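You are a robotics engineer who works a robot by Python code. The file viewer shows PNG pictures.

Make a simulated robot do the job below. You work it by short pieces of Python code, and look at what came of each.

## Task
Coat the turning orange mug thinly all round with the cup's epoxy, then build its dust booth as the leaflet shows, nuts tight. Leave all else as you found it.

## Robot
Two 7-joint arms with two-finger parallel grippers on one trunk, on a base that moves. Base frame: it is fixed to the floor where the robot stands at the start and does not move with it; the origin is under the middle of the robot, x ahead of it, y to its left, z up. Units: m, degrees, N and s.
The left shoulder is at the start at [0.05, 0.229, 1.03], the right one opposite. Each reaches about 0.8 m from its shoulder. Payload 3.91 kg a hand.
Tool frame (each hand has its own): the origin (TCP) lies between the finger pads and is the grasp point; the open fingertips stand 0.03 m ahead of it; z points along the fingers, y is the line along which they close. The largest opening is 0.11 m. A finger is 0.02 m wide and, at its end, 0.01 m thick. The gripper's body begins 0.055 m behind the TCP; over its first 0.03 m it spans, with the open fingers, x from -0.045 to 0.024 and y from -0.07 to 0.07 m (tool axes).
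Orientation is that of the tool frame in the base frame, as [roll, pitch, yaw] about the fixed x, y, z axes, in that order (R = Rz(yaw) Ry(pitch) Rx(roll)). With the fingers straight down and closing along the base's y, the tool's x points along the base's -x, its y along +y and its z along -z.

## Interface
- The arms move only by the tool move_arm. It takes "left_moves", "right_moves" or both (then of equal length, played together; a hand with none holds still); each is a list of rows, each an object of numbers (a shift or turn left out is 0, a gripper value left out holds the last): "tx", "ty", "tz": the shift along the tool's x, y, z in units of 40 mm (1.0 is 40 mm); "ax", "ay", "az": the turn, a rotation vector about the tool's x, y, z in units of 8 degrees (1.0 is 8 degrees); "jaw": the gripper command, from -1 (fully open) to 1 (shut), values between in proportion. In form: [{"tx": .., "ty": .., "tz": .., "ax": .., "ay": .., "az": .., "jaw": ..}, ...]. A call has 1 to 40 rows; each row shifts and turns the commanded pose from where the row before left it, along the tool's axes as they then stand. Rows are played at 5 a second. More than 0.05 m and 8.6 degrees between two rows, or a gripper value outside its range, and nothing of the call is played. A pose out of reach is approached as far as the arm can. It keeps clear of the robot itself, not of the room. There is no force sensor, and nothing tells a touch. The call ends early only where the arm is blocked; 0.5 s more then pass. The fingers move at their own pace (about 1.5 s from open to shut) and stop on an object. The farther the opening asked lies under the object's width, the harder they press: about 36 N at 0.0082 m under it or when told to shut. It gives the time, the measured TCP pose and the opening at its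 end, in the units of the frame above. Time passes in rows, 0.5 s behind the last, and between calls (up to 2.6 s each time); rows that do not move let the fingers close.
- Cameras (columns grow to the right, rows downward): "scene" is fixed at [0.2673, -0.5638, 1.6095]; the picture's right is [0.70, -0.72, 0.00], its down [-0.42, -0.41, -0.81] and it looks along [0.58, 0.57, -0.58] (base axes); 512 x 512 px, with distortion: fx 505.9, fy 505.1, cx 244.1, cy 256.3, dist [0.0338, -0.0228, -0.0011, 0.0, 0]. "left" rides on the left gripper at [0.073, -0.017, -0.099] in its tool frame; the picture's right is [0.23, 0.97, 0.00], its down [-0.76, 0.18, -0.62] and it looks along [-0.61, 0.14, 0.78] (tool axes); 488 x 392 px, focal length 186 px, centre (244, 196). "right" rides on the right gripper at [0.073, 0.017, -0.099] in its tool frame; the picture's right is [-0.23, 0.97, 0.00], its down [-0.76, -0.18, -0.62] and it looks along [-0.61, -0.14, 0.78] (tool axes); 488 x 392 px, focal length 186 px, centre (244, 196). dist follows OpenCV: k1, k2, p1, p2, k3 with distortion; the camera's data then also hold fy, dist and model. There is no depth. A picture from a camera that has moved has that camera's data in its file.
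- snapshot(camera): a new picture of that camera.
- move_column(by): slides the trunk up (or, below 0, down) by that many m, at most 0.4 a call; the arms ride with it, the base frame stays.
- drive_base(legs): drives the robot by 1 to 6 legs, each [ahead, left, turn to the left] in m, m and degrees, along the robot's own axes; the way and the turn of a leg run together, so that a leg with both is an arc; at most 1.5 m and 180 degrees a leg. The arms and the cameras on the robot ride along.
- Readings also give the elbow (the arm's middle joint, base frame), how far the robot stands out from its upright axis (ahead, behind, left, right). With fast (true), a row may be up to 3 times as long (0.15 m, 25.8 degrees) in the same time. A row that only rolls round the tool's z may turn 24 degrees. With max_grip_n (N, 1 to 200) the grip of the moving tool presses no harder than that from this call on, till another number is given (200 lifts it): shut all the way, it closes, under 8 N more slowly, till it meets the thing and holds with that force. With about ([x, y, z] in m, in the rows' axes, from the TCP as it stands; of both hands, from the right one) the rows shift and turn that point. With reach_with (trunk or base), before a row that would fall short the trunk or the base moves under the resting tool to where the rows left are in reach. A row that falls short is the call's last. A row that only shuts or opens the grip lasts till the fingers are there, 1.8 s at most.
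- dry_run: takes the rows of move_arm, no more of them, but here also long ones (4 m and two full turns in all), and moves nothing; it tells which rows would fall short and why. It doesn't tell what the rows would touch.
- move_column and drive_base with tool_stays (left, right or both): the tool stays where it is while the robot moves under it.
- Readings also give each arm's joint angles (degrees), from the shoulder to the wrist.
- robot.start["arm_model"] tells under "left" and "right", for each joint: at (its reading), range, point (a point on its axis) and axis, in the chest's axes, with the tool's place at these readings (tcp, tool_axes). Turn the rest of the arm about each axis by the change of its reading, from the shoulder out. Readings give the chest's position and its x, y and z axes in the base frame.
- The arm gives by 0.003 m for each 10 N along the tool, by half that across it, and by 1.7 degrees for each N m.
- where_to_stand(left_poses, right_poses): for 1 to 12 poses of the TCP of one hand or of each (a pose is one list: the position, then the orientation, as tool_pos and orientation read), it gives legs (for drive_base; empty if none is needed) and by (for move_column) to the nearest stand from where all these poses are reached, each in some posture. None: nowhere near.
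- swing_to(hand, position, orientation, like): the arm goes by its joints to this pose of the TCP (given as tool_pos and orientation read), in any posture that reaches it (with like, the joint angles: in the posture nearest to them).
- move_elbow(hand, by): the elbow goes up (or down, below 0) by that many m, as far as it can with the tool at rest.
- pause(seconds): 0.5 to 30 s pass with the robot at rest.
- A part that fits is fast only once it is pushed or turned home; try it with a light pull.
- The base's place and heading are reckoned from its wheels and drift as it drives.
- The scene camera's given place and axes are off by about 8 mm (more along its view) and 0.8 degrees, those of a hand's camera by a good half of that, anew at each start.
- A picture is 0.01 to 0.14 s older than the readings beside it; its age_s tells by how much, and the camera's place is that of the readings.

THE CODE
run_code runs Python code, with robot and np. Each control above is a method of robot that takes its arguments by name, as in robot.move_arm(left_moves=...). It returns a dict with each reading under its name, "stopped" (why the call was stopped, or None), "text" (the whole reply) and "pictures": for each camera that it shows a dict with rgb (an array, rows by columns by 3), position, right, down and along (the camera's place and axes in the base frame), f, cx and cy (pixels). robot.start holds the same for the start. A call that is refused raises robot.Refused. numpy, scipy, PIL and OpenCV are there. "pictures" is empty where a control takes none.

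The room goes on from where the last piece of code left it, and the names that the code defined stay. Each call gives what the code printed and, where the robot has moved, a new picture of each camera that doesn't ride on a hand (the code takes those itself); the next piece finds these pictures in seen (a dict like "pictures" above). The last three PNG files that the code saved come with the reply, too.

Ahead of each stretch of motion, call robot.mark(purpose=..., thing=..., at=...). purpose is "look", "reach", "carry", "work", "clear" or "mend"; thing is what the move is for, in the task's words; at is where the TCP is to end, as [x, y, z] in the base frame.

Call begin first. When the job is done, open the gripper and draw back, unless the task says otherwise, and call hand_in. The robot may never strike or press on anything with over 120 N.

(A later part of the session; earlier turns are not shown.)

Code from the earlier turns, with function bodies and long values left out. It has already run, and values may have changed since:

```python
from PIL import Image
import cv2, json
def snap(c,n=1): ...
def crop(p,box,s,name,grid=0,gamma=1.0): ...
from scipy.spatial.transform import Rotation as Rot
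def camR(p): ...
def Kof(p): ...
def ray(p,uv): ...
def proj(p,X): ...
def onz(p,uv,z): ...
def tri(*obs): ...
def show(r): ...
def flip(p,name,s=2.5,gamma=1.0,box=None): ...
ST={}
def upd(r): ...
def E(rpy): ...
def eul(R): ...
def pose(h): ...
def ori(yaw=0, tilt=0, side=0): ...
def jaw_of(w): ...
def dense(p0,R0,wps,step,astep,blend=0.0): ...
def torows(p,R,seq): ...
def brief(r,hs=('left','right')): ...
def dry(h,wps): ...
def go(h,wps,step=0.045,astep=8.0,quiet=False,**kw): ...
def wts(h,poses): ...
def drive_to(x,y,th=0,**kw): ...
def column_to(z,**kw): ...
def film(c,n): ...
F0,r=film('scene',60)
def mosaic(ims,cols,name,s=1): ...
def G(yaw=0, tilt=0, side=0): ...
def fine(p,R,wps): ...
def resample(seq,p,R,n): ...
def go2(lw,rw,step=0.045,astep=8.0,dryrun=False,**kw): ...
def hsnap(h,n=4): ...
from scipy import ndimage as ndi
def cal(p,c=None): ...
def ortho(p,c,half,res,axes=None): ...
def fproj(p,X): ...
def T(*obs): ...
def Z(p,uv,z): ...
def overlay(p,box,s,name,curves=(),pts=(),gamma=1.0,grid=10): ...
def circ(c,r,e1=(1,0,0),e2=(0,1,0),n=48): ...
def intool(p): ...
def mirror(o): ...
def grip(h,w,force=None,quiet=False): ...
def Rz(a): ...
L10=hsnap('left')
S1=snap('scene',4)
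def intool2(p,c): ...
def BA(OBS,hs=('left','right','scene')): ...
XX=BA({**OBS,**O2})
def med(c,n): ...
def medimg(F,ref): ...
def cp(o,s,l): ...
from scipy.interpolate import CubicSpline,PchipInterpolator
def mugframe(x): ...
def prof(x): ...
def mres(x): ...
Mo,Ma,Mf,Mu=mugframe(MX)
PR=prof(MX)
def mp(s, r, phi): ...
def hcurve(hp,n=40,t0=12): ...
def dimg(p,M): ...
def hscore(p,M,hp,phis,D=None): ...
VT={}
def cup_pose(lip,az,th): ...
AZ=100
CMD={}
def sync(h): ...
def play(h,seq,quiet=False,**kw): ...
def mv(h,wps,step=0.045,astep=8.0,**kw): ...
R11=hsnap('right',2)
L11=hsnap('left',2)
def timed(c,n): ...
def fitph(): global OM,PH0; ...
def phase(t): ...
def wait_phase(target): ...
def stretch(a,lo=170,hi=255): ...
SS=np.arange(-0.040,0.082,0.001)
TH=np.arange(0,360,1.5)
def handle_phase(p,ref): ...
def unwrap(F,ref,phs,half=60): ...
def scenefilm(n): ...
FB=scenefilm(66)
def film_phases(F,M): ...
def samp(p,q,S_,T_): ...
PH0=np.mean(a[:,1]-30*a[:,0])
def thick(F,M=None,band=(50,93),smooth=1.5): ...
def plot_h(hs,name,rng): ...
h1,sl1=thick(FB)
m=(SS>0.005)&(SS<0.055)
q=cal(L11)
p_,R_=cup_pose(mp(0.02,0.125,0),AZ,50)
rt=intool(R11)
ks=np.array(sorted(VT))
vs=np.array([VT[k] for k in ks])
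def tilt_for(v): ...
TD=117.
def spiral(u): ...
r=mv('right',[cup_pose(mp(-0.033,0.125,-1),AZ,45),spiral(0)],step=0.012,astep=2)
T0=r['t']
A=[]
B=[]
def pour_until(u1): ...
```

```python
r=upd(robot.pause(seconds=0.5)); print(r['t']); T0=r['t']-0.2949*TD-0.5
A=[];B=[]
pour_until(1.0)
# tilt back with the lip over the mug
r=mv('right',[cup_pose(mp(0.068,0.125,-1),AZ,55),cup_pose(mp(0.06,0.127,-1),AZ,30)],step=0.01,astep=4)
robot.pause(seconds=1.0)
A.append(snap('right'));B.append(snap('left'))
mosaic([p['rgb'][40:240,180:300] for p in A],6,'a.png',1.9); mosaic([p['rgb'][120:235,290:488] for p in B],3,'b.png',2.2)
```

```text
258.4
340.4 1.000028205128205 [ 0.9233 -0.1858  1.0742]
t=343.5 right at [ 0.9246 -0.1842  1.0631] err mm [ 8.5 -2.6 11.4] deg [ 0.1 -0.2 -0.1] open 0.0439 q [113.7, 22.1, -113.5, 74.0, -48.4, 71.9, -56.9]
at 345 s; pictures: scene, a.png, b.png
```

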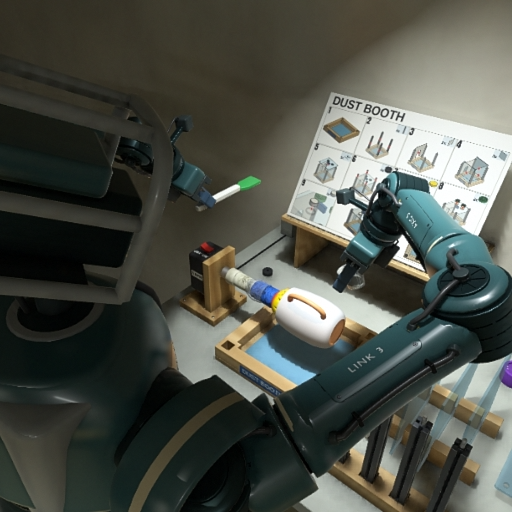

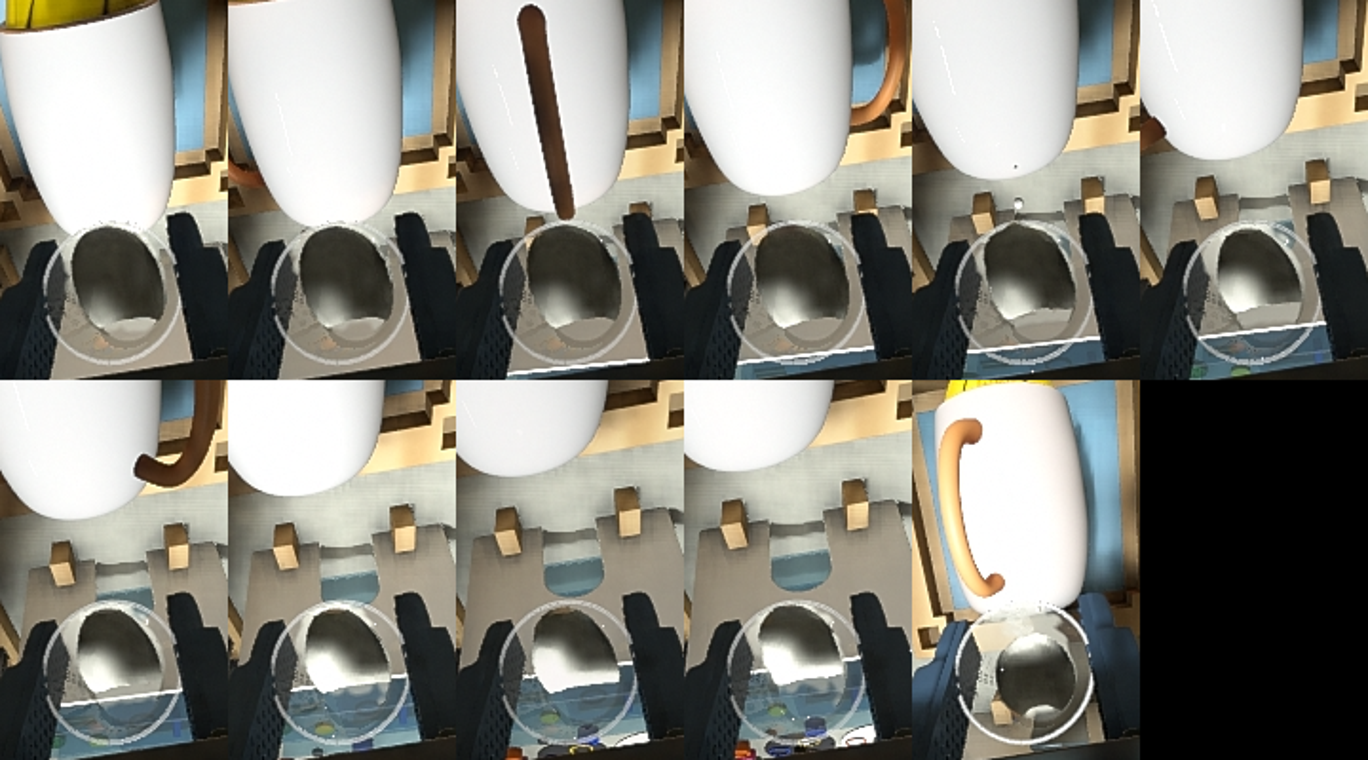

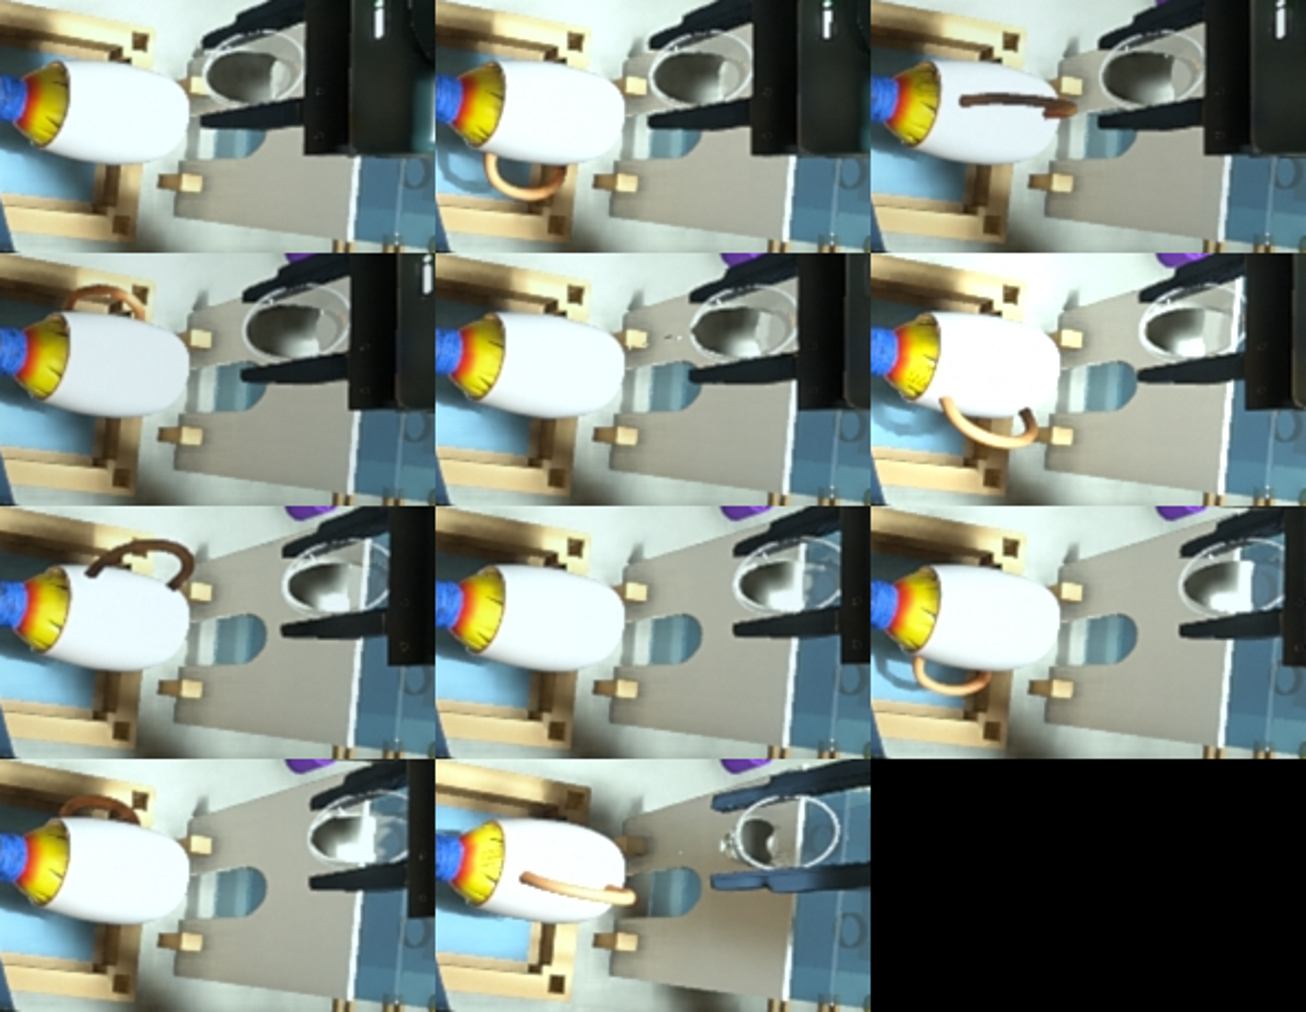

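```python
sync('right')
FC=scenefilm(66); MC=medimg(FC,S1)
h2,sl2=thick(FC,MC); print(np.round(film_phases(FC,MC)[1].mean(),1))
plot_h([h2,sl2],'a.png',[(-0.2,1.2),(-3,3)])
R12=hsnap('right',2); crop(R12,(170,110,310,250),7,'b.png',10); crop(MC,(210,260,390,420),6,'c.png',10)
```

```text
2.3
at 365 s; pictures: scene, a.png, b.png, c.png
```

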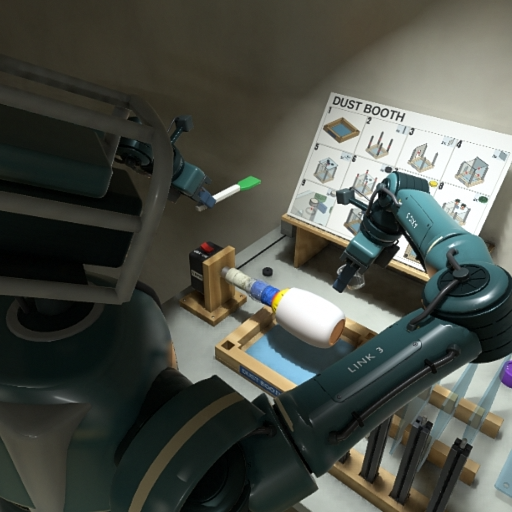

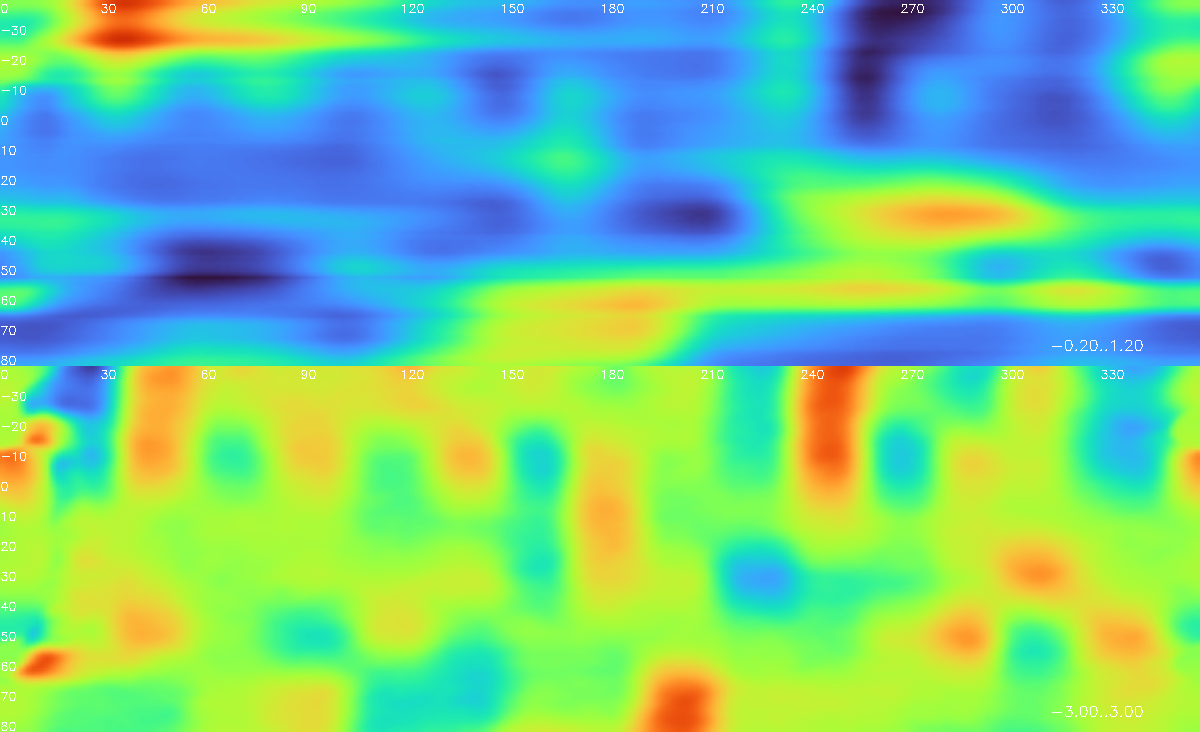

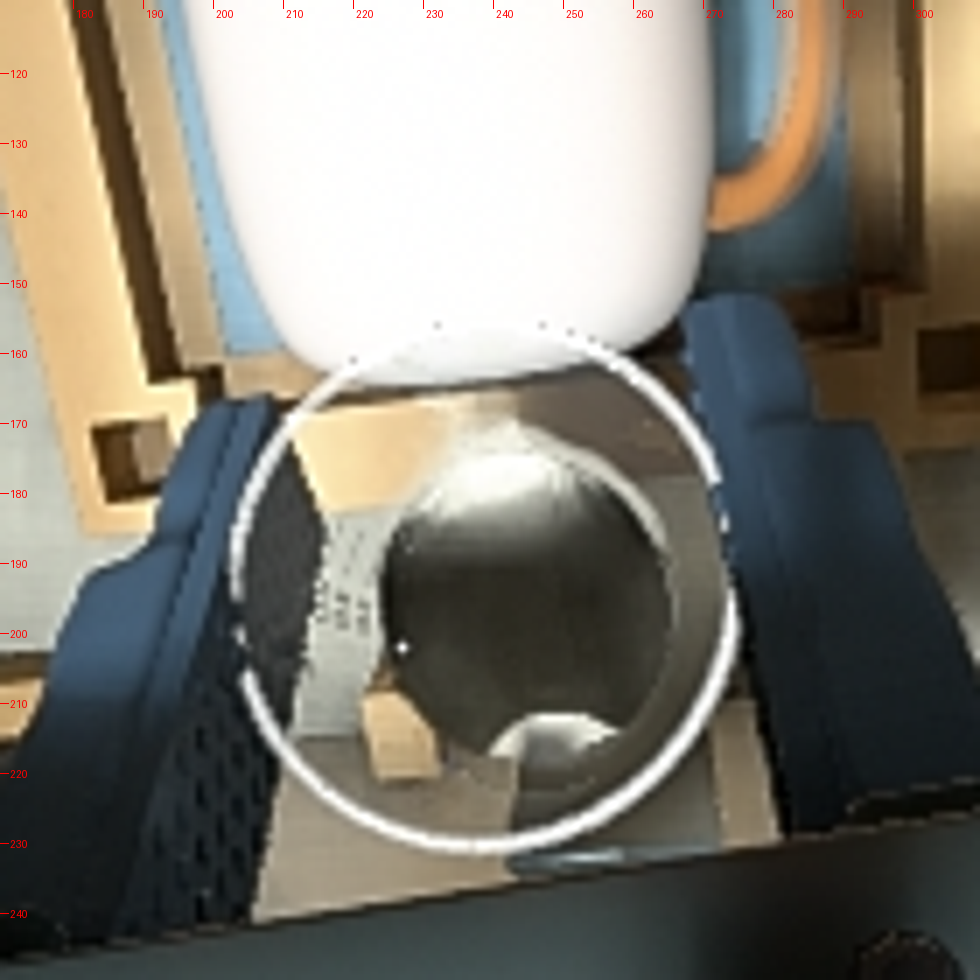

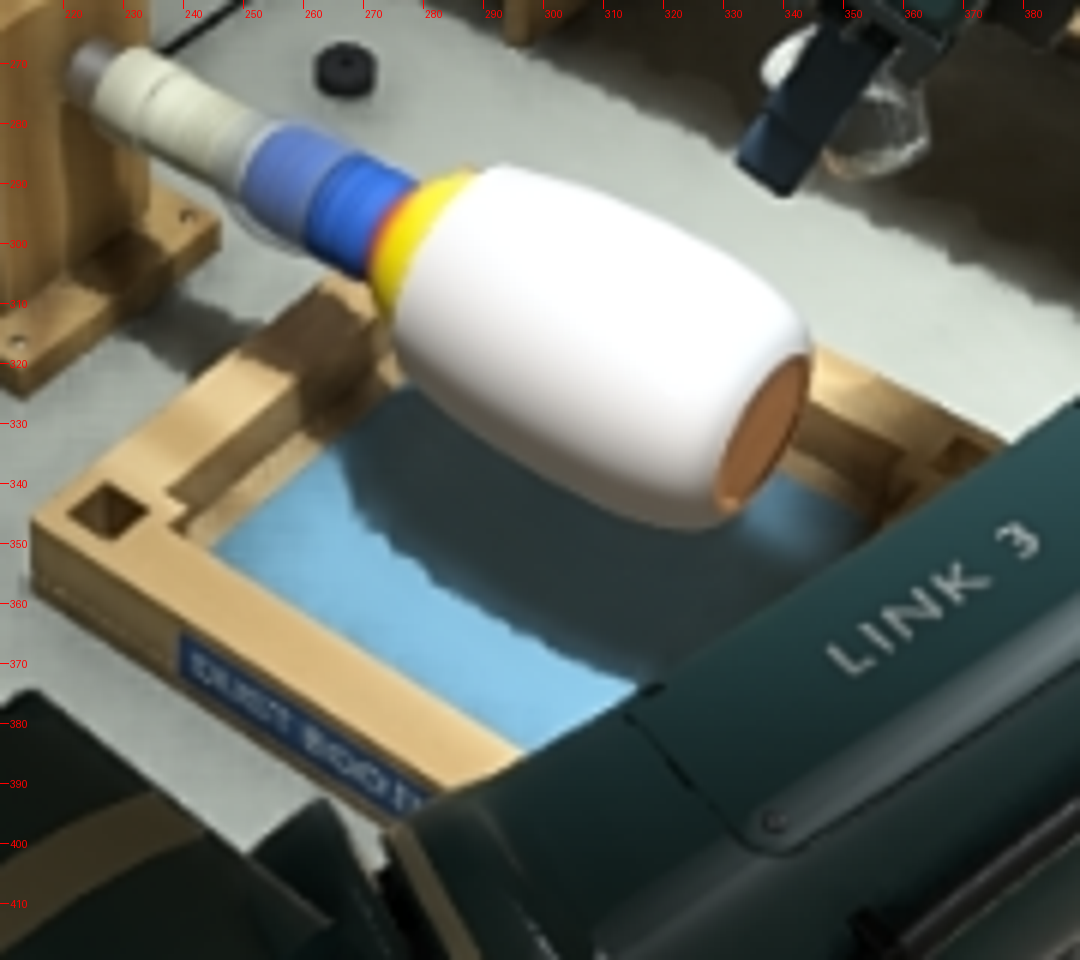

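```python
print(ST['chest position'],ST['robot x, y, heading'],ST['left_tool_pos'],L10['tp'])
HIST=[]
def play(h,seq,quiet=False,start=None,**kw):
    p,R=pose(h) if start is None else start; rows=torows(p,R,seq); c0=np.array(ST['chest position'])
    for i in range(0,len(rows),40):
        r=upd(robot.move_arm(**{h+'_moves':rows[i:i+40]},**kw))
        if r['stopped']: break
    q,Q=pose(h); e=q-seq[-1][0]; ea=np.degrees((Q*seq[-1][1].inv()).as_rotvec())
    HIST.append((h,r['t'],len(rows),e,ea,np.array(ST['chest position'])-c0))
    if r['stopped']: print('STOPPED',r['stopped'],r['text'].split('\nt:')[0][:600])
    CMD[h]=(seq[-1][0],seq[-1][1])
    if not quiet or r['stopped']: print('t=%s %s at %s err mm %s deg %s open %s q %s'%(r['t'],h,q,np.round(e*1000,1),np.round(ea,1),r[h+'_opening'],r[h+'_joint angles']))
    return r
def mv(h,wps,step=0.045,astep=8.0,**kw):
    p,R=pose(h); return play(h,dense(p,R,wps,step,astep),**kw)
# spatula frame in the left tool frame
tl,tr=XX['tipL'],XX['tipR']; Ri=L10['tR'].inv()
TIP=Ri.apply((tl+tr)/2-[0,0,0.0025]-L10['tp'])
w_=tr-tl; w_/=np.linalg.norm(w_); d_=np.array([np.cos(np.radians(1.4)),np.sin(np.radians(1.4)),0.0]); w_=np.array([d_[1],-d_[0],-0.02]); w_/=np.linalg.norm(w_)
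SPF=Ri*Rot.from_matrix(np.array([d_,w_,np.cross(d_,w_)]).T); print(TIP,SPF.as_matrix())
def slope(s): 
    a,b=max(s-0.012,-0.0405),min(s+0.012,0.078); return np.arctan2(float(PR(b)-PR(a)),b-a)
def blade(s,phi,gam,off,al=None):
    al=slope(s) if al is None else al; ph=np.radians(phi)
    er=np.cos(ph)*Mu+np.sin(ph)*Mf; tt=-np.sin(ph)*Mu+np.cos(ph)*Mf
    A_=np.cos(al)*Ma+np.sin(al)*er; N=np.cos(al)*er-np.sin(al)*Ma
    d=np.cos(np.radians(gam))*tt-np.sin(np.radians(gam))*N
    R=Rot.from_matrix(np.array([d,A_,np.cross(d,A_)]).T)*SPF.inv()
    tip=Mo+s*Ma+(float(PR(s))+off)*er
    return tip-R.apply(TIP),R
for s_ in(-0.028,0.0315,0.066):
    for a in((90,45,0),(50,85,0),(70,65,0.055),(100,35,0)):
        p,R=blade(s_,*a); print(s_,a,p,eul(R))
dry('left',[blade(0.0315,75,60,0.06),blade(0.0315,100,35,0),blade(-0.028,100,35,0),blade(-0.028,50,85,0),blade(-0.028,70,65,0.055),blade(0.066,70,65,0.055),blade(0.066,100,35,0),blade(0.066,50,85,0)])
```

```text
[0.3886, -0.1279, 1.1567] [0.3911, -0.1289, 0.8] [0.8106, 0.0948, 1.1548] [0.8102 0.0975 1.155 ]
[0.1036 0.0036 0.1181] [[ 0.7638 -0.0129 -0.6453]
 [-0.      0.9998 -0.02  ]
 [ 0.6455  0.0153  0.7636]]
-0.028 (90, 45, 0) [ 0.7677 -0.0596  1.0443] [np.float64(179.07), np.float64(4.78), np.float64(-6.47)]
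-0.028 (50, 85, 0) [ 0.7772 -0.0466  1.0697] [np.float64(171.5), np.float64(4.25), np.float64(-4.33)]
-0.028 (70, 65, 0.055) [ 0.7187 -0.0557  1.0768] [np.float64(175.05), np.float64(4.44), np.float64(-6.09)]
-0.028 (100, 35, 0) [ 0.7682 -0.0643  1.0372] [np.float64(-178.89), np.float64(4.96), np.float64(-6.12)]
0.0315 (90, 45, 0) [ 0.7676 -0.1425  1.0445] [np.float64(179.07), np.float64(4.81), np.float64(7.86)]
0.0315 (50, 85, 0) [ 0.7789 -0.1442  1.075 ] [np.float64(-179.29), np.float64(4.76), np.float64(7.4)]
0.0315 (70, 65, 0.055) [ 0.7191 -0.148   1.0795] [np.float64(179.94), np.float64(4.78), np.float64(7.78)]
0.0315 (100, 35, 0) [ 0.7683 -0.1414  1.0363] [np.float64(178.62), np.float64(4.83), np.float64(7.79)]
0.066 (90, 45, 0) [ 0.781  -0.2016  1.0446] [np.float64(179.07), np.float64(4.84), np.float64(23.71)]
0.066 (50, 85, 0) [ 0.7938 -0.2193  1.0677] [np.float64(-169.22), np.float64(3.14), np.float64(20.27)]
0.066 (70, 65, 0.055) [ 0.7345 -0.2172  1.0761] [np.float64(-174.73), np.float64(3.79), np.float64(23.09)]
0.066 (100, 35, 0) [ 0.7798 -0.1943  1.0377] [np.float64(175.92), np.float64(5.38), np.float64(23.16)]
every row is in reach
at 367 s; pictures: scene
```

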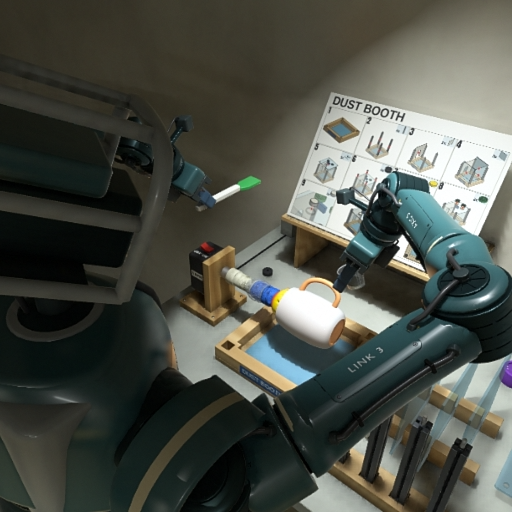

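```python
robot.mark(purpose='carry',thing='spatula to the mug, cup aside',at=[0.713,-0.147,1.07])
pw,Rw=blade(0.0315,80,55,0.058)
rw=[([0.92,-0.26,1.12],G(88,42)),([0.88,-0.44,1.15],G(58,49.7)),([0.88,-0.44,1.15],G(58,49.7))]
lw=[([0.74,0.07,1.14],G(3,25)),([0.71,-0.02,1.10],G(5,5)),(pw,Rw)]
go2(lw,rw,step=0.03,astep=5)
print(ST['chest position'],pw)
L13=hsnap('left',2);R13=hsnap('right',2);S13=snap('scene',2)
def bl(h='left'):
    p,R=pose(h); Q=R*SPF; t=p+R.apply(TIP); return [t+Q.apply(v) for v in([-.03,-.015,0],[0,-.015,0],[0,.015,0],[-.03,.015,0])]
overlay(S13,(190,220,360,380),6,'a.png',[bl()]); overlay(L13,(120,0,400,220),4,'b.png',[bl()]); flip(R13,'c.png')
```

```text
t=370.8 stop=None base=[0.3911, -0.1289, 0.8] cz=1.156
  left [0.7129, -0.1463, 1.0605] [179.2, 4.7, 7.8] open=0.0129 q=[124.9, 11.1, -106.3, 108.1, -54.0, 72.0, 92.8] elb=[0.6947, 0.1457, 1.3284]
  right [0.8784, -0.4382, 1.15] [-179.9, -49.6, 58.0] open=0.0439 q=[123.7, 76.6, -108.4, 98.0, -50.2, 63.2, -39.8] elb=[0.5266, -0.6544, 1.2025]
[0.3896, -0.128, 1.1563] [ 0.7115 -0.1478  1.0628]
at 372 s; pictures: scene, a.png, b.png, c.png
```

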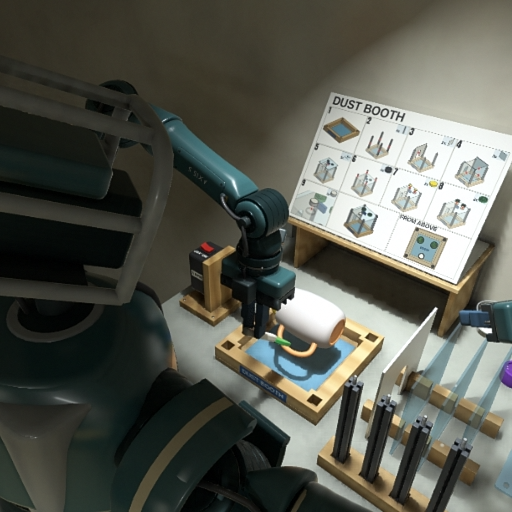

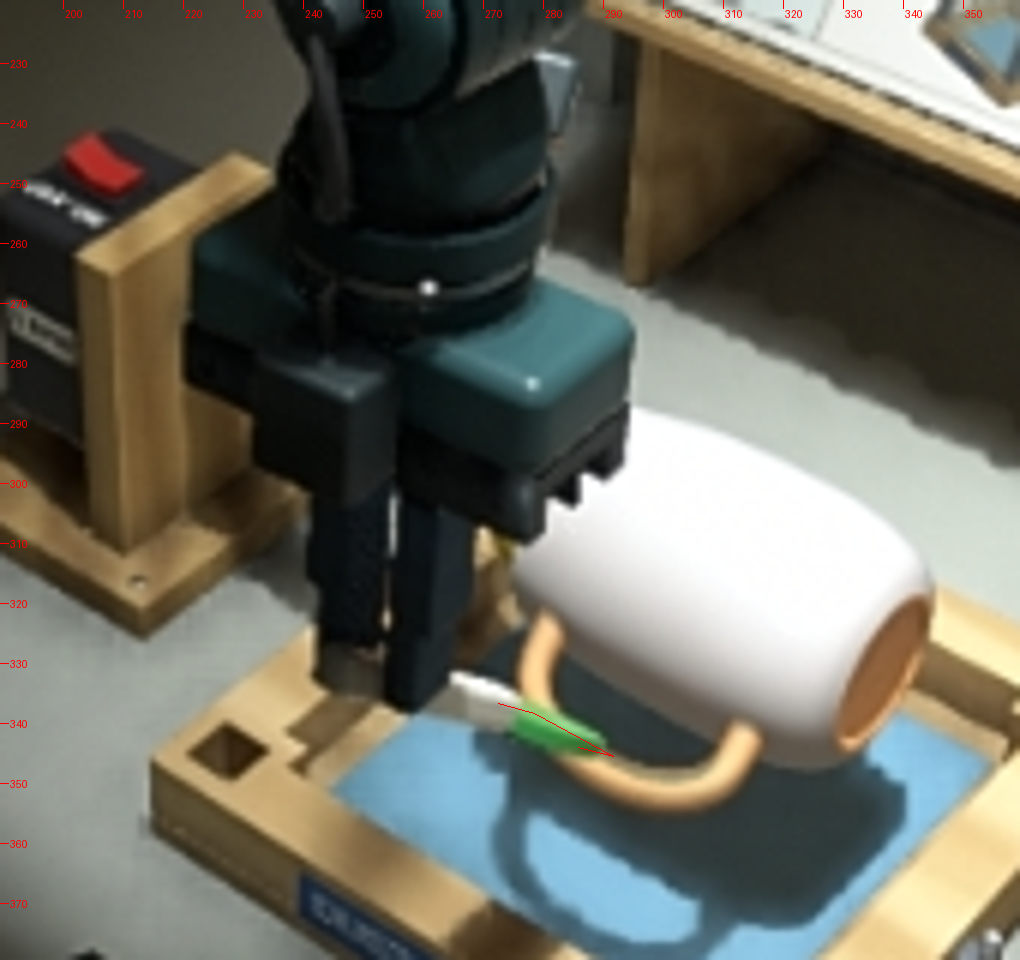

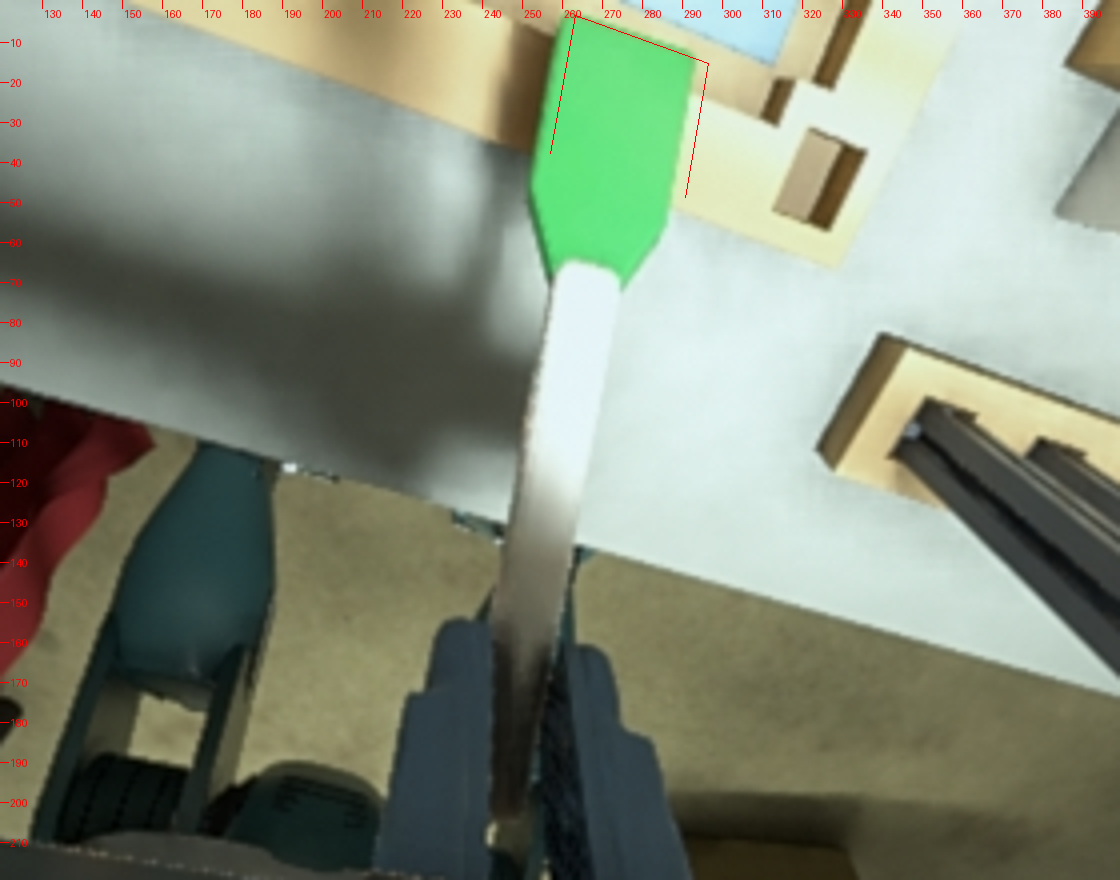

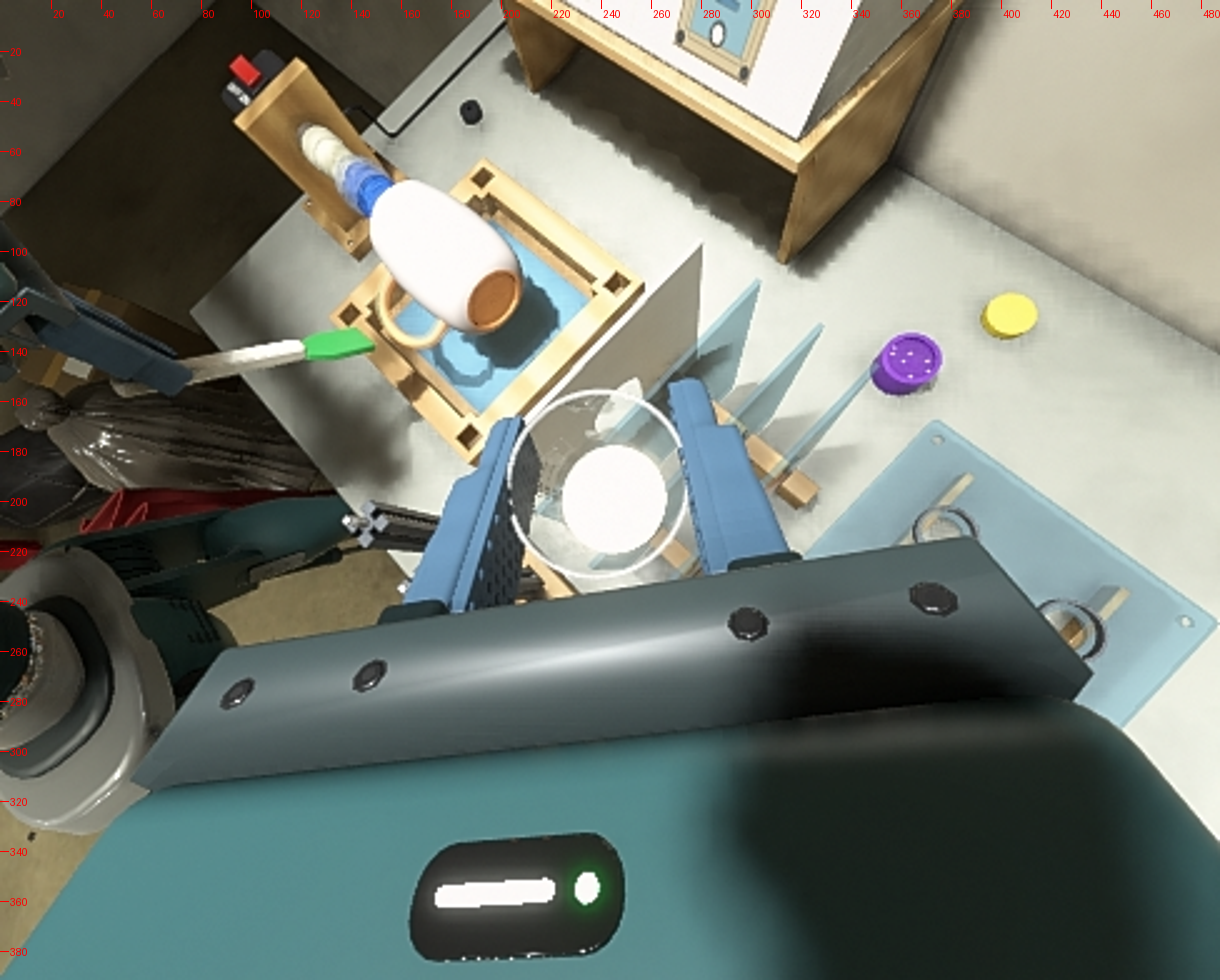

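```python
PH0+=2.0
def keyseq(keys,psi0,psi1=None):
    """keys: rows of (psi,s,phi,gam,off); psi0: handle angle when the call arrives"""
    K=np.array(keys,float); f=PchipInterpolator(K[:,0],K[:,1:]); seq=[]; psi=psi0+30*0.26
    while psi<(K[-1,0] if psi1 is None else psi1):
        psi+=6; s_,ph,ga,off=f(np.clip(psi,K[0,0],K[-1,0])); seq.append(blade(s_,ph,ga,off)+(None,))
    return seq
def land(s,off): return [(88,s,80,55,0.058),(98,s,84,51,0.052),(110,s,94,41,0.026),(122,s,105,30,0.004),(130,s,110,25,off),(138,s,108,27,off),(170,s,90,45,off)]
def leave(s,off): return [(-28,s,90,45,off),(0,s,66,69,off),(20,s,53,82,off),(30,s,52,83,off),(40,s,62,73,0.025),(52,s,74,61,0.055),(60,s,80,55,0.058)]
def near(ps,ref): return (ps-ref+180)%360-180+ref
robot.mark(purpose='work',thing='spread the epoxy with the spatula',at=[0.768,-0.142,1.045])
s_=0.0315
ps=wait_phase(70); r=play('left',keyseq(land(s_,-0.001),near(ps,70)))
A=[snap('left'),snap('right'),snap('scene')]; PC=pose('left')
ps=wait_phase(315); print(ps); r=play('left',keyseq(leave(s_,-0.001),near(ps,-45)))
A[0]['hand']='left';A[1]['hand']='right'
Q=PC[1]*SPF; t=PC[0]+PC[1].apply(TIP); b=[t+Q.apply(v) for v in([-.03,-.015,0],[0,-.015,0],[0,.015,0],[-.03,.015,0])]
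overlay(A[0],(220,0,340,90),8,'a.png',[b]); overlay(A[1],(110,70,220,160),9,'b.png',[b])
FD=scenefilm(66); MD=medimg(FD,S1); h3,sl3=thick(FD,MD); plot_h([sl2,sl3,sl3-sl2],'c.png',[(-3,3)]*3)
```

```text
t=386.0 left at [ 0.7668 -0.1434  1.0466] err mm [-1.8 -1.   2.1] deg [-0.   0.6 -0.1] open 0.0129 q [120.7, 10.4, -109.5, 98.4, -55.3, 73.9, 84.1]
312.09749999999985
t=394.2 left at [ 0.7104 -0.1479  1.0616] err mm [-1.1 -0.1 -1.2] deg [ 0.2 -0.3 -0.2] open 0.0129 q [125.3, 10.6, -106.3, 108.0, -53.7, 72.1, 93.0]
at 409 s; pictures: scene, a.png, b.png, c.png
```

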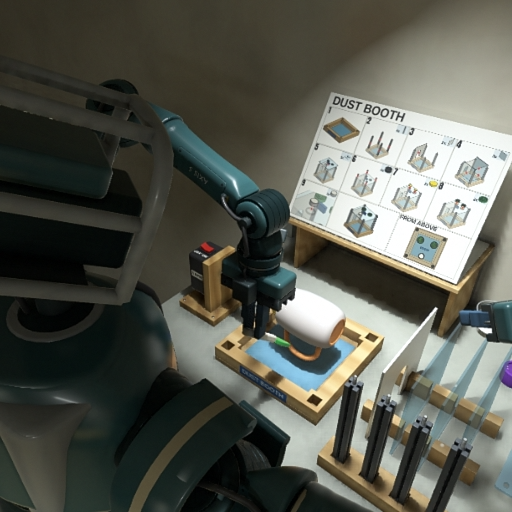

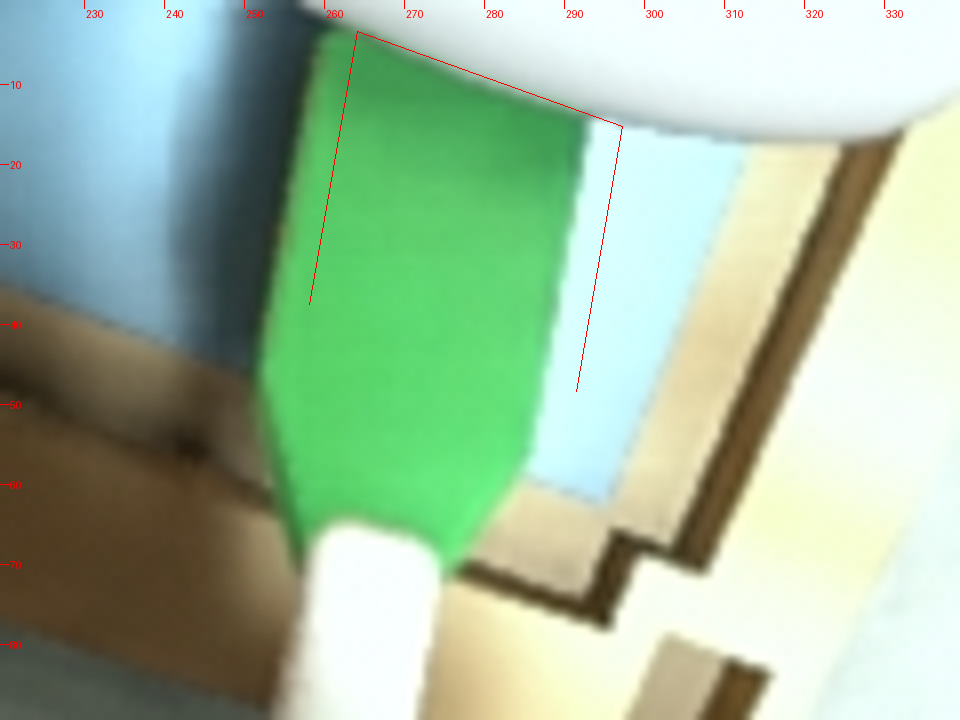

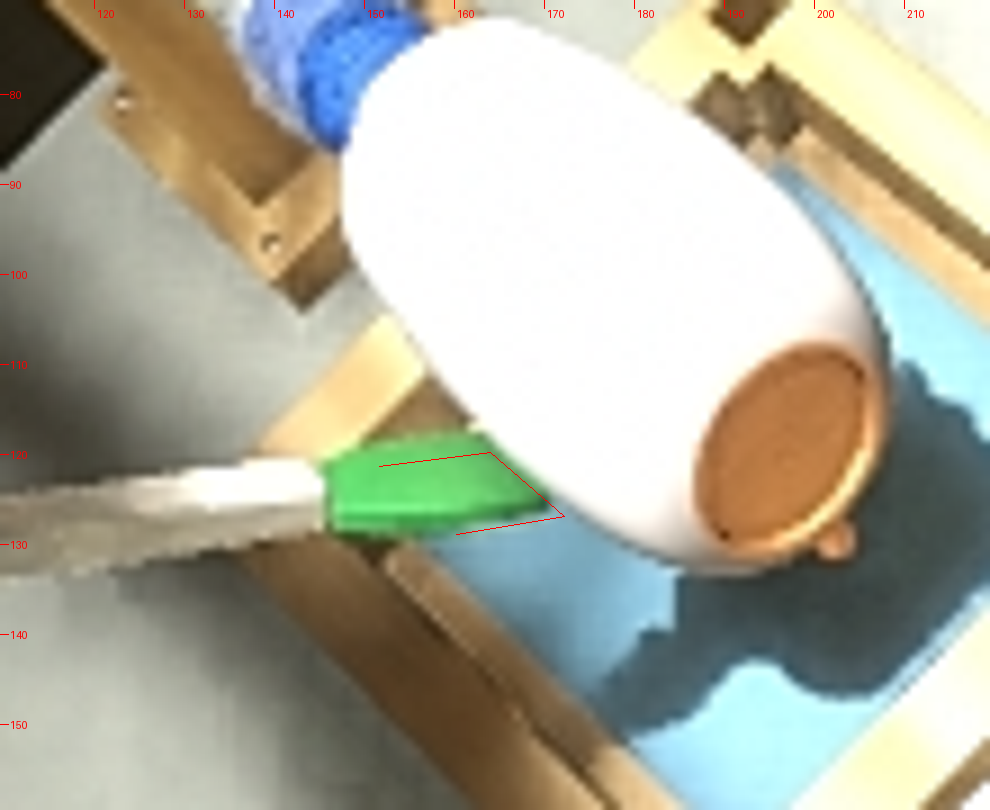

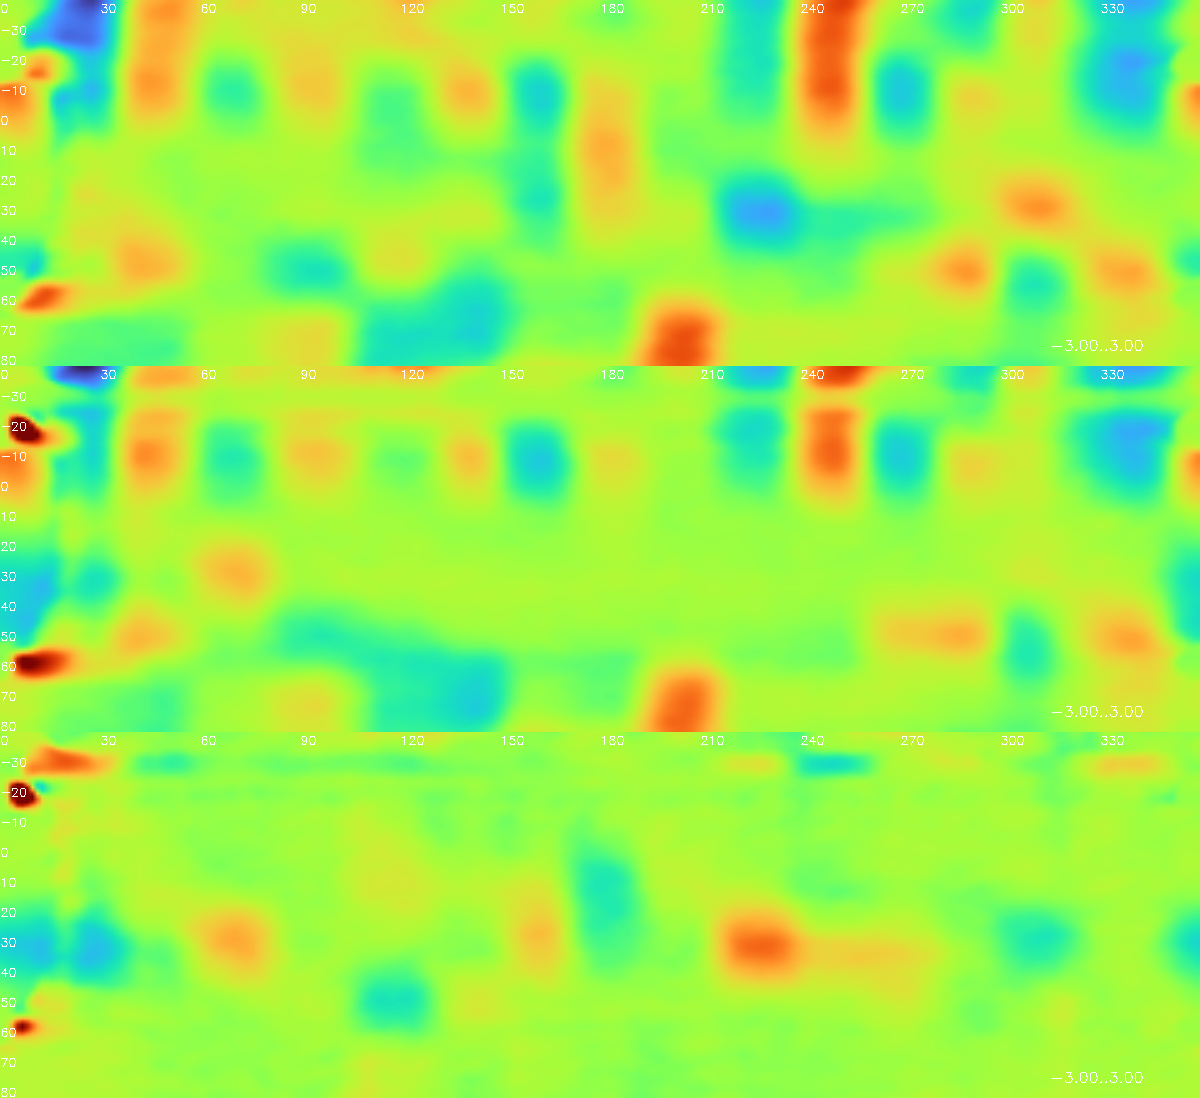

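```python
qS=cal(S1)
def sil_phi(s_,side):
    phs=np.arange(0,360,0.25); X=mp(np.full_like(phs,s_),np.full_like(phs,float(PR(s_))),phs)
    al=np.arctan(float(PR.derivative()(s_))); er=(X-Mo-s_*Ma)/float(PR(s_)); N=np.cos(al)*er-np.sin(al)*Ma
    v=qS['position']-X; c=(N*v).sum(1); m=((phs>60)&(phs<180)) if side>0 else (phs>240)
    i=np.where(m)[0][np.abs(c[m]).argmin()]; return phs[i],X[i],N[i]
SG=np.arange(-0.036,0.0721,0.001); OFF=np.arange(-0.007,0.00701,0.00025)
SIL={}
for side in(1,-1):
    l=[sil_phi(s_,side) for s_ in SG]; uv=np.array([proj(qS,X+OFF[:,None]*N) for _,X,N in l]).astype(np.float32); SIL[side]=(np.array([a for a,_,_ in l]),uv)
def edge(rgb,side):
    uv=SIL[side][1]; a=cv2.remap(rgb.astype(np.float32),uv[...,0],uv[...,1],cv2.INTER_LINEAR); return a
def meanimg(F,side):
    ph,_=film_phases(F,medimg(F,S1)); c=SIL[side][0].mean(); ok=np.abs((ph-c+180)%360-180)>70
    return np.mean([p['rgb'].astype(float) for p,o in zip(F,ok) if o],0)
ims=[]
for F in(FB,FC,FD):
    for side in(1,-1): ims.append(edge(meanimg(F,side),side).clip(0,255).astype(np.uint8))
mosaic(ims,6,'a.png',4)
for F in(FB,FC,FD): print(edge(meanimg(F,1),1)[40:55,::3,0].mean(0).round(1))
for F in(FB,FC,FD): print(edge(meanimg(F,-1),-1)[40:55,::3,0].mean(0).round(1))
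```

```text
[89.7 89.1 89.  88.8 88.4 87.9 87.  84.7 79.3 71.  61.4 53.1 47.7 45.3
 44.5 44.4 44.3 44.2 44.1]
[90.2 89.6 89.3 89.1 88.8 88.4 87.6 85.8 81.4 73.7 63.9 54.8 48.3 45.
 43.9 43.8 43.8 43.7 43.5]
[88.3 87.8 87.7 87.5 87.3 86.9 86.3 84.5 80.2 72.9 63.6 55.1 49.3 46.4
 45.3 45.1 45.1 45.  44.9]
[251.5 251.1 250.5 249.8 248.7 246.9 243.5 237.6 228.9 218.3 208.3 200.6
 196.4 194.8 194.6 194.8 195.2 195.6 196.1]
[254.7 254.6 254.6 254.6 254.4 253.7 251.3 246.  237.2 225.7 213.8 204.3
 198.6 196.1 195.5 195.5 195.5 195.5 195.5]
[254.7 254.6 254.6 254.5 254.4 253.7 251.3 245.9 237.  225.3 213.5 204.1
 198.5 196.1 195.4 195.4 195.4 195.5 195.5]
at 409 s; pictures: a.png
```

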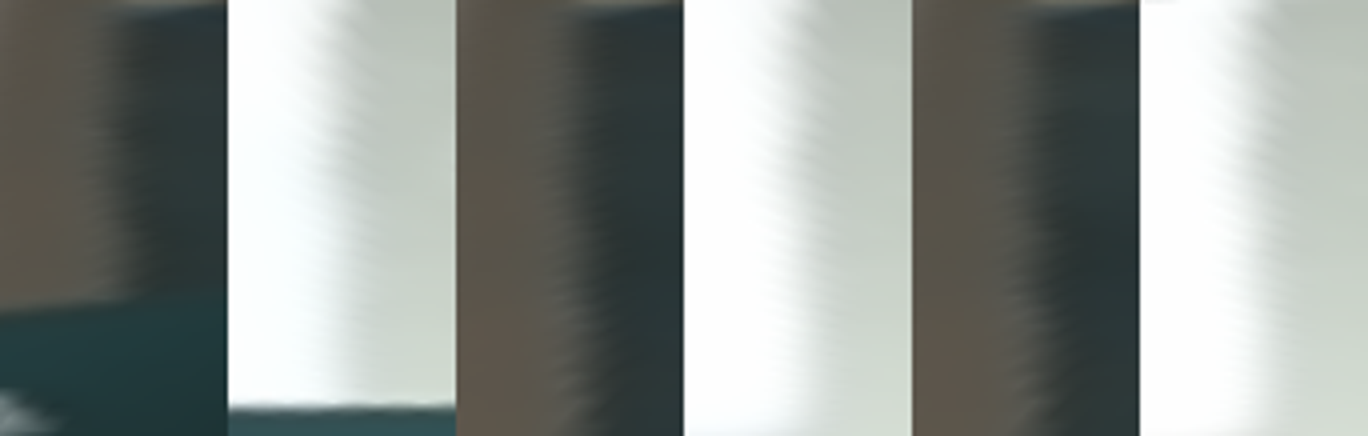

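```python
def edgepos(rgb,side):
    a=edge(rgb,side)[...,0 if side>0 else 2]; a=ndi.uniform_filter1d(a,5,axis=0)
    fg=a[:,8:14].mean(1,keepdims=True); bg=a[:,-11:-5].mean(1,keepdims=True)
    return (((a[:,14:-11]-bg)/(fg-bg+1e-6)).sum(1)*0.25),(fg-bg)[:,0]
def silmap(F,side=1):
    ph,_=film_phases(F,medimg(F,S1)); E_=np.array([edgepos(p['rgb'],side)[0] for p in F]); 
    th=(SIL[side][0][None]-ph[:,None])%360
    out=np.zeros((len(TH),len(SG)))
    for j in range(len(SG)):
        e=E_[:,j]; ok=(np.abs(e-np.median(e))<1.3)&~((np.abs((th[:,j]+180)%360-180)<22))
        w=np.exp(-0.5*((((TH[:,None]-th[None,:,j])+180)%360-180)/6)**2)*ok+1e-9; out[:,j]=(w*e).sum(1)/w.sum(1)
    return out
sB,sC,sD=silmap(FB),silmap(FC),silmap(FD); s0=silmap(F0)
tB,tC,tD=silmap(FB,-1),silmap(FC,-1),silmap(FD,-1)
b0=np.median(sB[30:150],0); o0=np.median(s0[30:210],0); t0_=np.median(tB[30:150],0)
print((b0-o0)[::6].round(2))
for nm,m,b in(('C',sC,b0),('D',sD,b0),('Ct',tC,t0_),('Dt',tD,t0_),('C0',sC,o0),('D0',sD,o0)): print(nm,(np.mean(m[20:220],0)-b)[::6].round(2))
print(SG[::6])
def padS(m): return np.pad(m,((0,0),(4,len(SS)-len(SG)-4)),mode='edge')
plot_h([padS(sB-b0),padS(sC-b0),padS(sD-b0)],'a.png',[(0,1)]*3)
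```

```text
Traceback (most recent call last):
  File "code51", line 14, in <module>
    sB,sC,sD=silmap(FB),silmap(FC),silmap(FD); s0=silmap(F0)
                                                  ~~~~~~^^^^
  File "code51", line 7, in silmap
    ph,_=film_phases(F,medimg(F,S1)); E_=np.array([edgepos(p['rgb'],side)[0] for p in F]);
         ~~~~~~~~~~~^^^^^^^^^^^^^^^^
  File "code40", line 10, in film_phases
    hp=[handle_phase(p,M) for p in F]; ts=np.array([p['t'] for p in F]); pred=OM*ts+PH0
                                                                              ~~^~~
TypeError: unsupported operand type(s) for *: 'float' and 'NoneType'
at 409 s; pictures: none, as the robot has not moved
```

```python
for i,p in enumerate(F0): p['t']=((134+i*(462-134)/59)-PH0)/30
s0=silmap(F0)
tB,tC,tD=silmap(FB,-1),silmap(FC,-1),silmap(FD,-1)
b0=np.median(sB[30:150],0); o0=np.median(s0[30:210],0); t0_=np.median(tB[30:150],0)
print((b0-o0)[::6].round(2))
for nm,m,b in(('C',sC,b0),('D',sD,b0),('Ct',tC,t0_),('Dt',tD,t0_),('C0',sC,o0),('D0',sD,o0)): print(nm,(np.mean(m[20:220],0)-b)[::6].round(2))
print(SG[::6])
def padS(m): return np.pad(m,((0,0),(4,len(SS)-len(SG)-4)),mode='edge')
plot_h([padS(sB-b0),padS(sC-b0),padS(sD-b0)],'a.png',[(0,1)]*3)
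```

```text
[ 1.52 -0.03 -0.1  -0.17 -0.09 -0.21 -0.07 -0.19 -0.25 -0.33  0.3   0.12
 -0.07 -1.52 -0.53 -0.62 -0.55 -3.85 -3.76]
C [0.36 0.16 0.19 0.44 0.36 0.44 0.3  0.15 0.17 0.21 0.15 0.17 0.37 2.16
 0.85 1.05 0.99 3.78 3.81]
D [0.85 0.15 0.32 0.45 0.38 0.39 0.23 0.08 0.27 0.22 0.14 0.08 0.34 2.1
 0.89 1.   0.95 3.85 3.75]
Ct [0.23 0.24 0.24 0.29 0.33 0.32 0.29 0.34 0.24 0.21 0.23 0.35 0.45 0.66
 0.76 0.57 0.41 0.63 1.3 ]
Dt [0.44 0.08 0.24 0.27 0.32 0.32 0.33 0.34 0.28 0.26 0.21 0.25 0.37 0.65
 0.8  0.58 0.39 0.65 1.31]
C0 [ 1.88  0.13  0.09  0.28  0.27  0.23  0.23 -0.04 -0.07 -0.11  0.44  0.29
  0.3   0.64  0.32  0.43  0.43 -0.07  0.05]
D0 [ 2.37  0.12  0.22  0.29  0.29  0.18  0.16 -0.11  0.03 -0.1   0.44  0.2
  0.27  0.58  0.35  0.38  0.4  -0.   -0.01]
[-0.036 -0.03  -0.024 -0.018 -0.012 -0.006  0.     0.006  0.012  0.018
  0.024  0.03   0.036  0.042  0.048  0.054  0.06   0.066  0.072]
at 409 s; pictures: a.png
```

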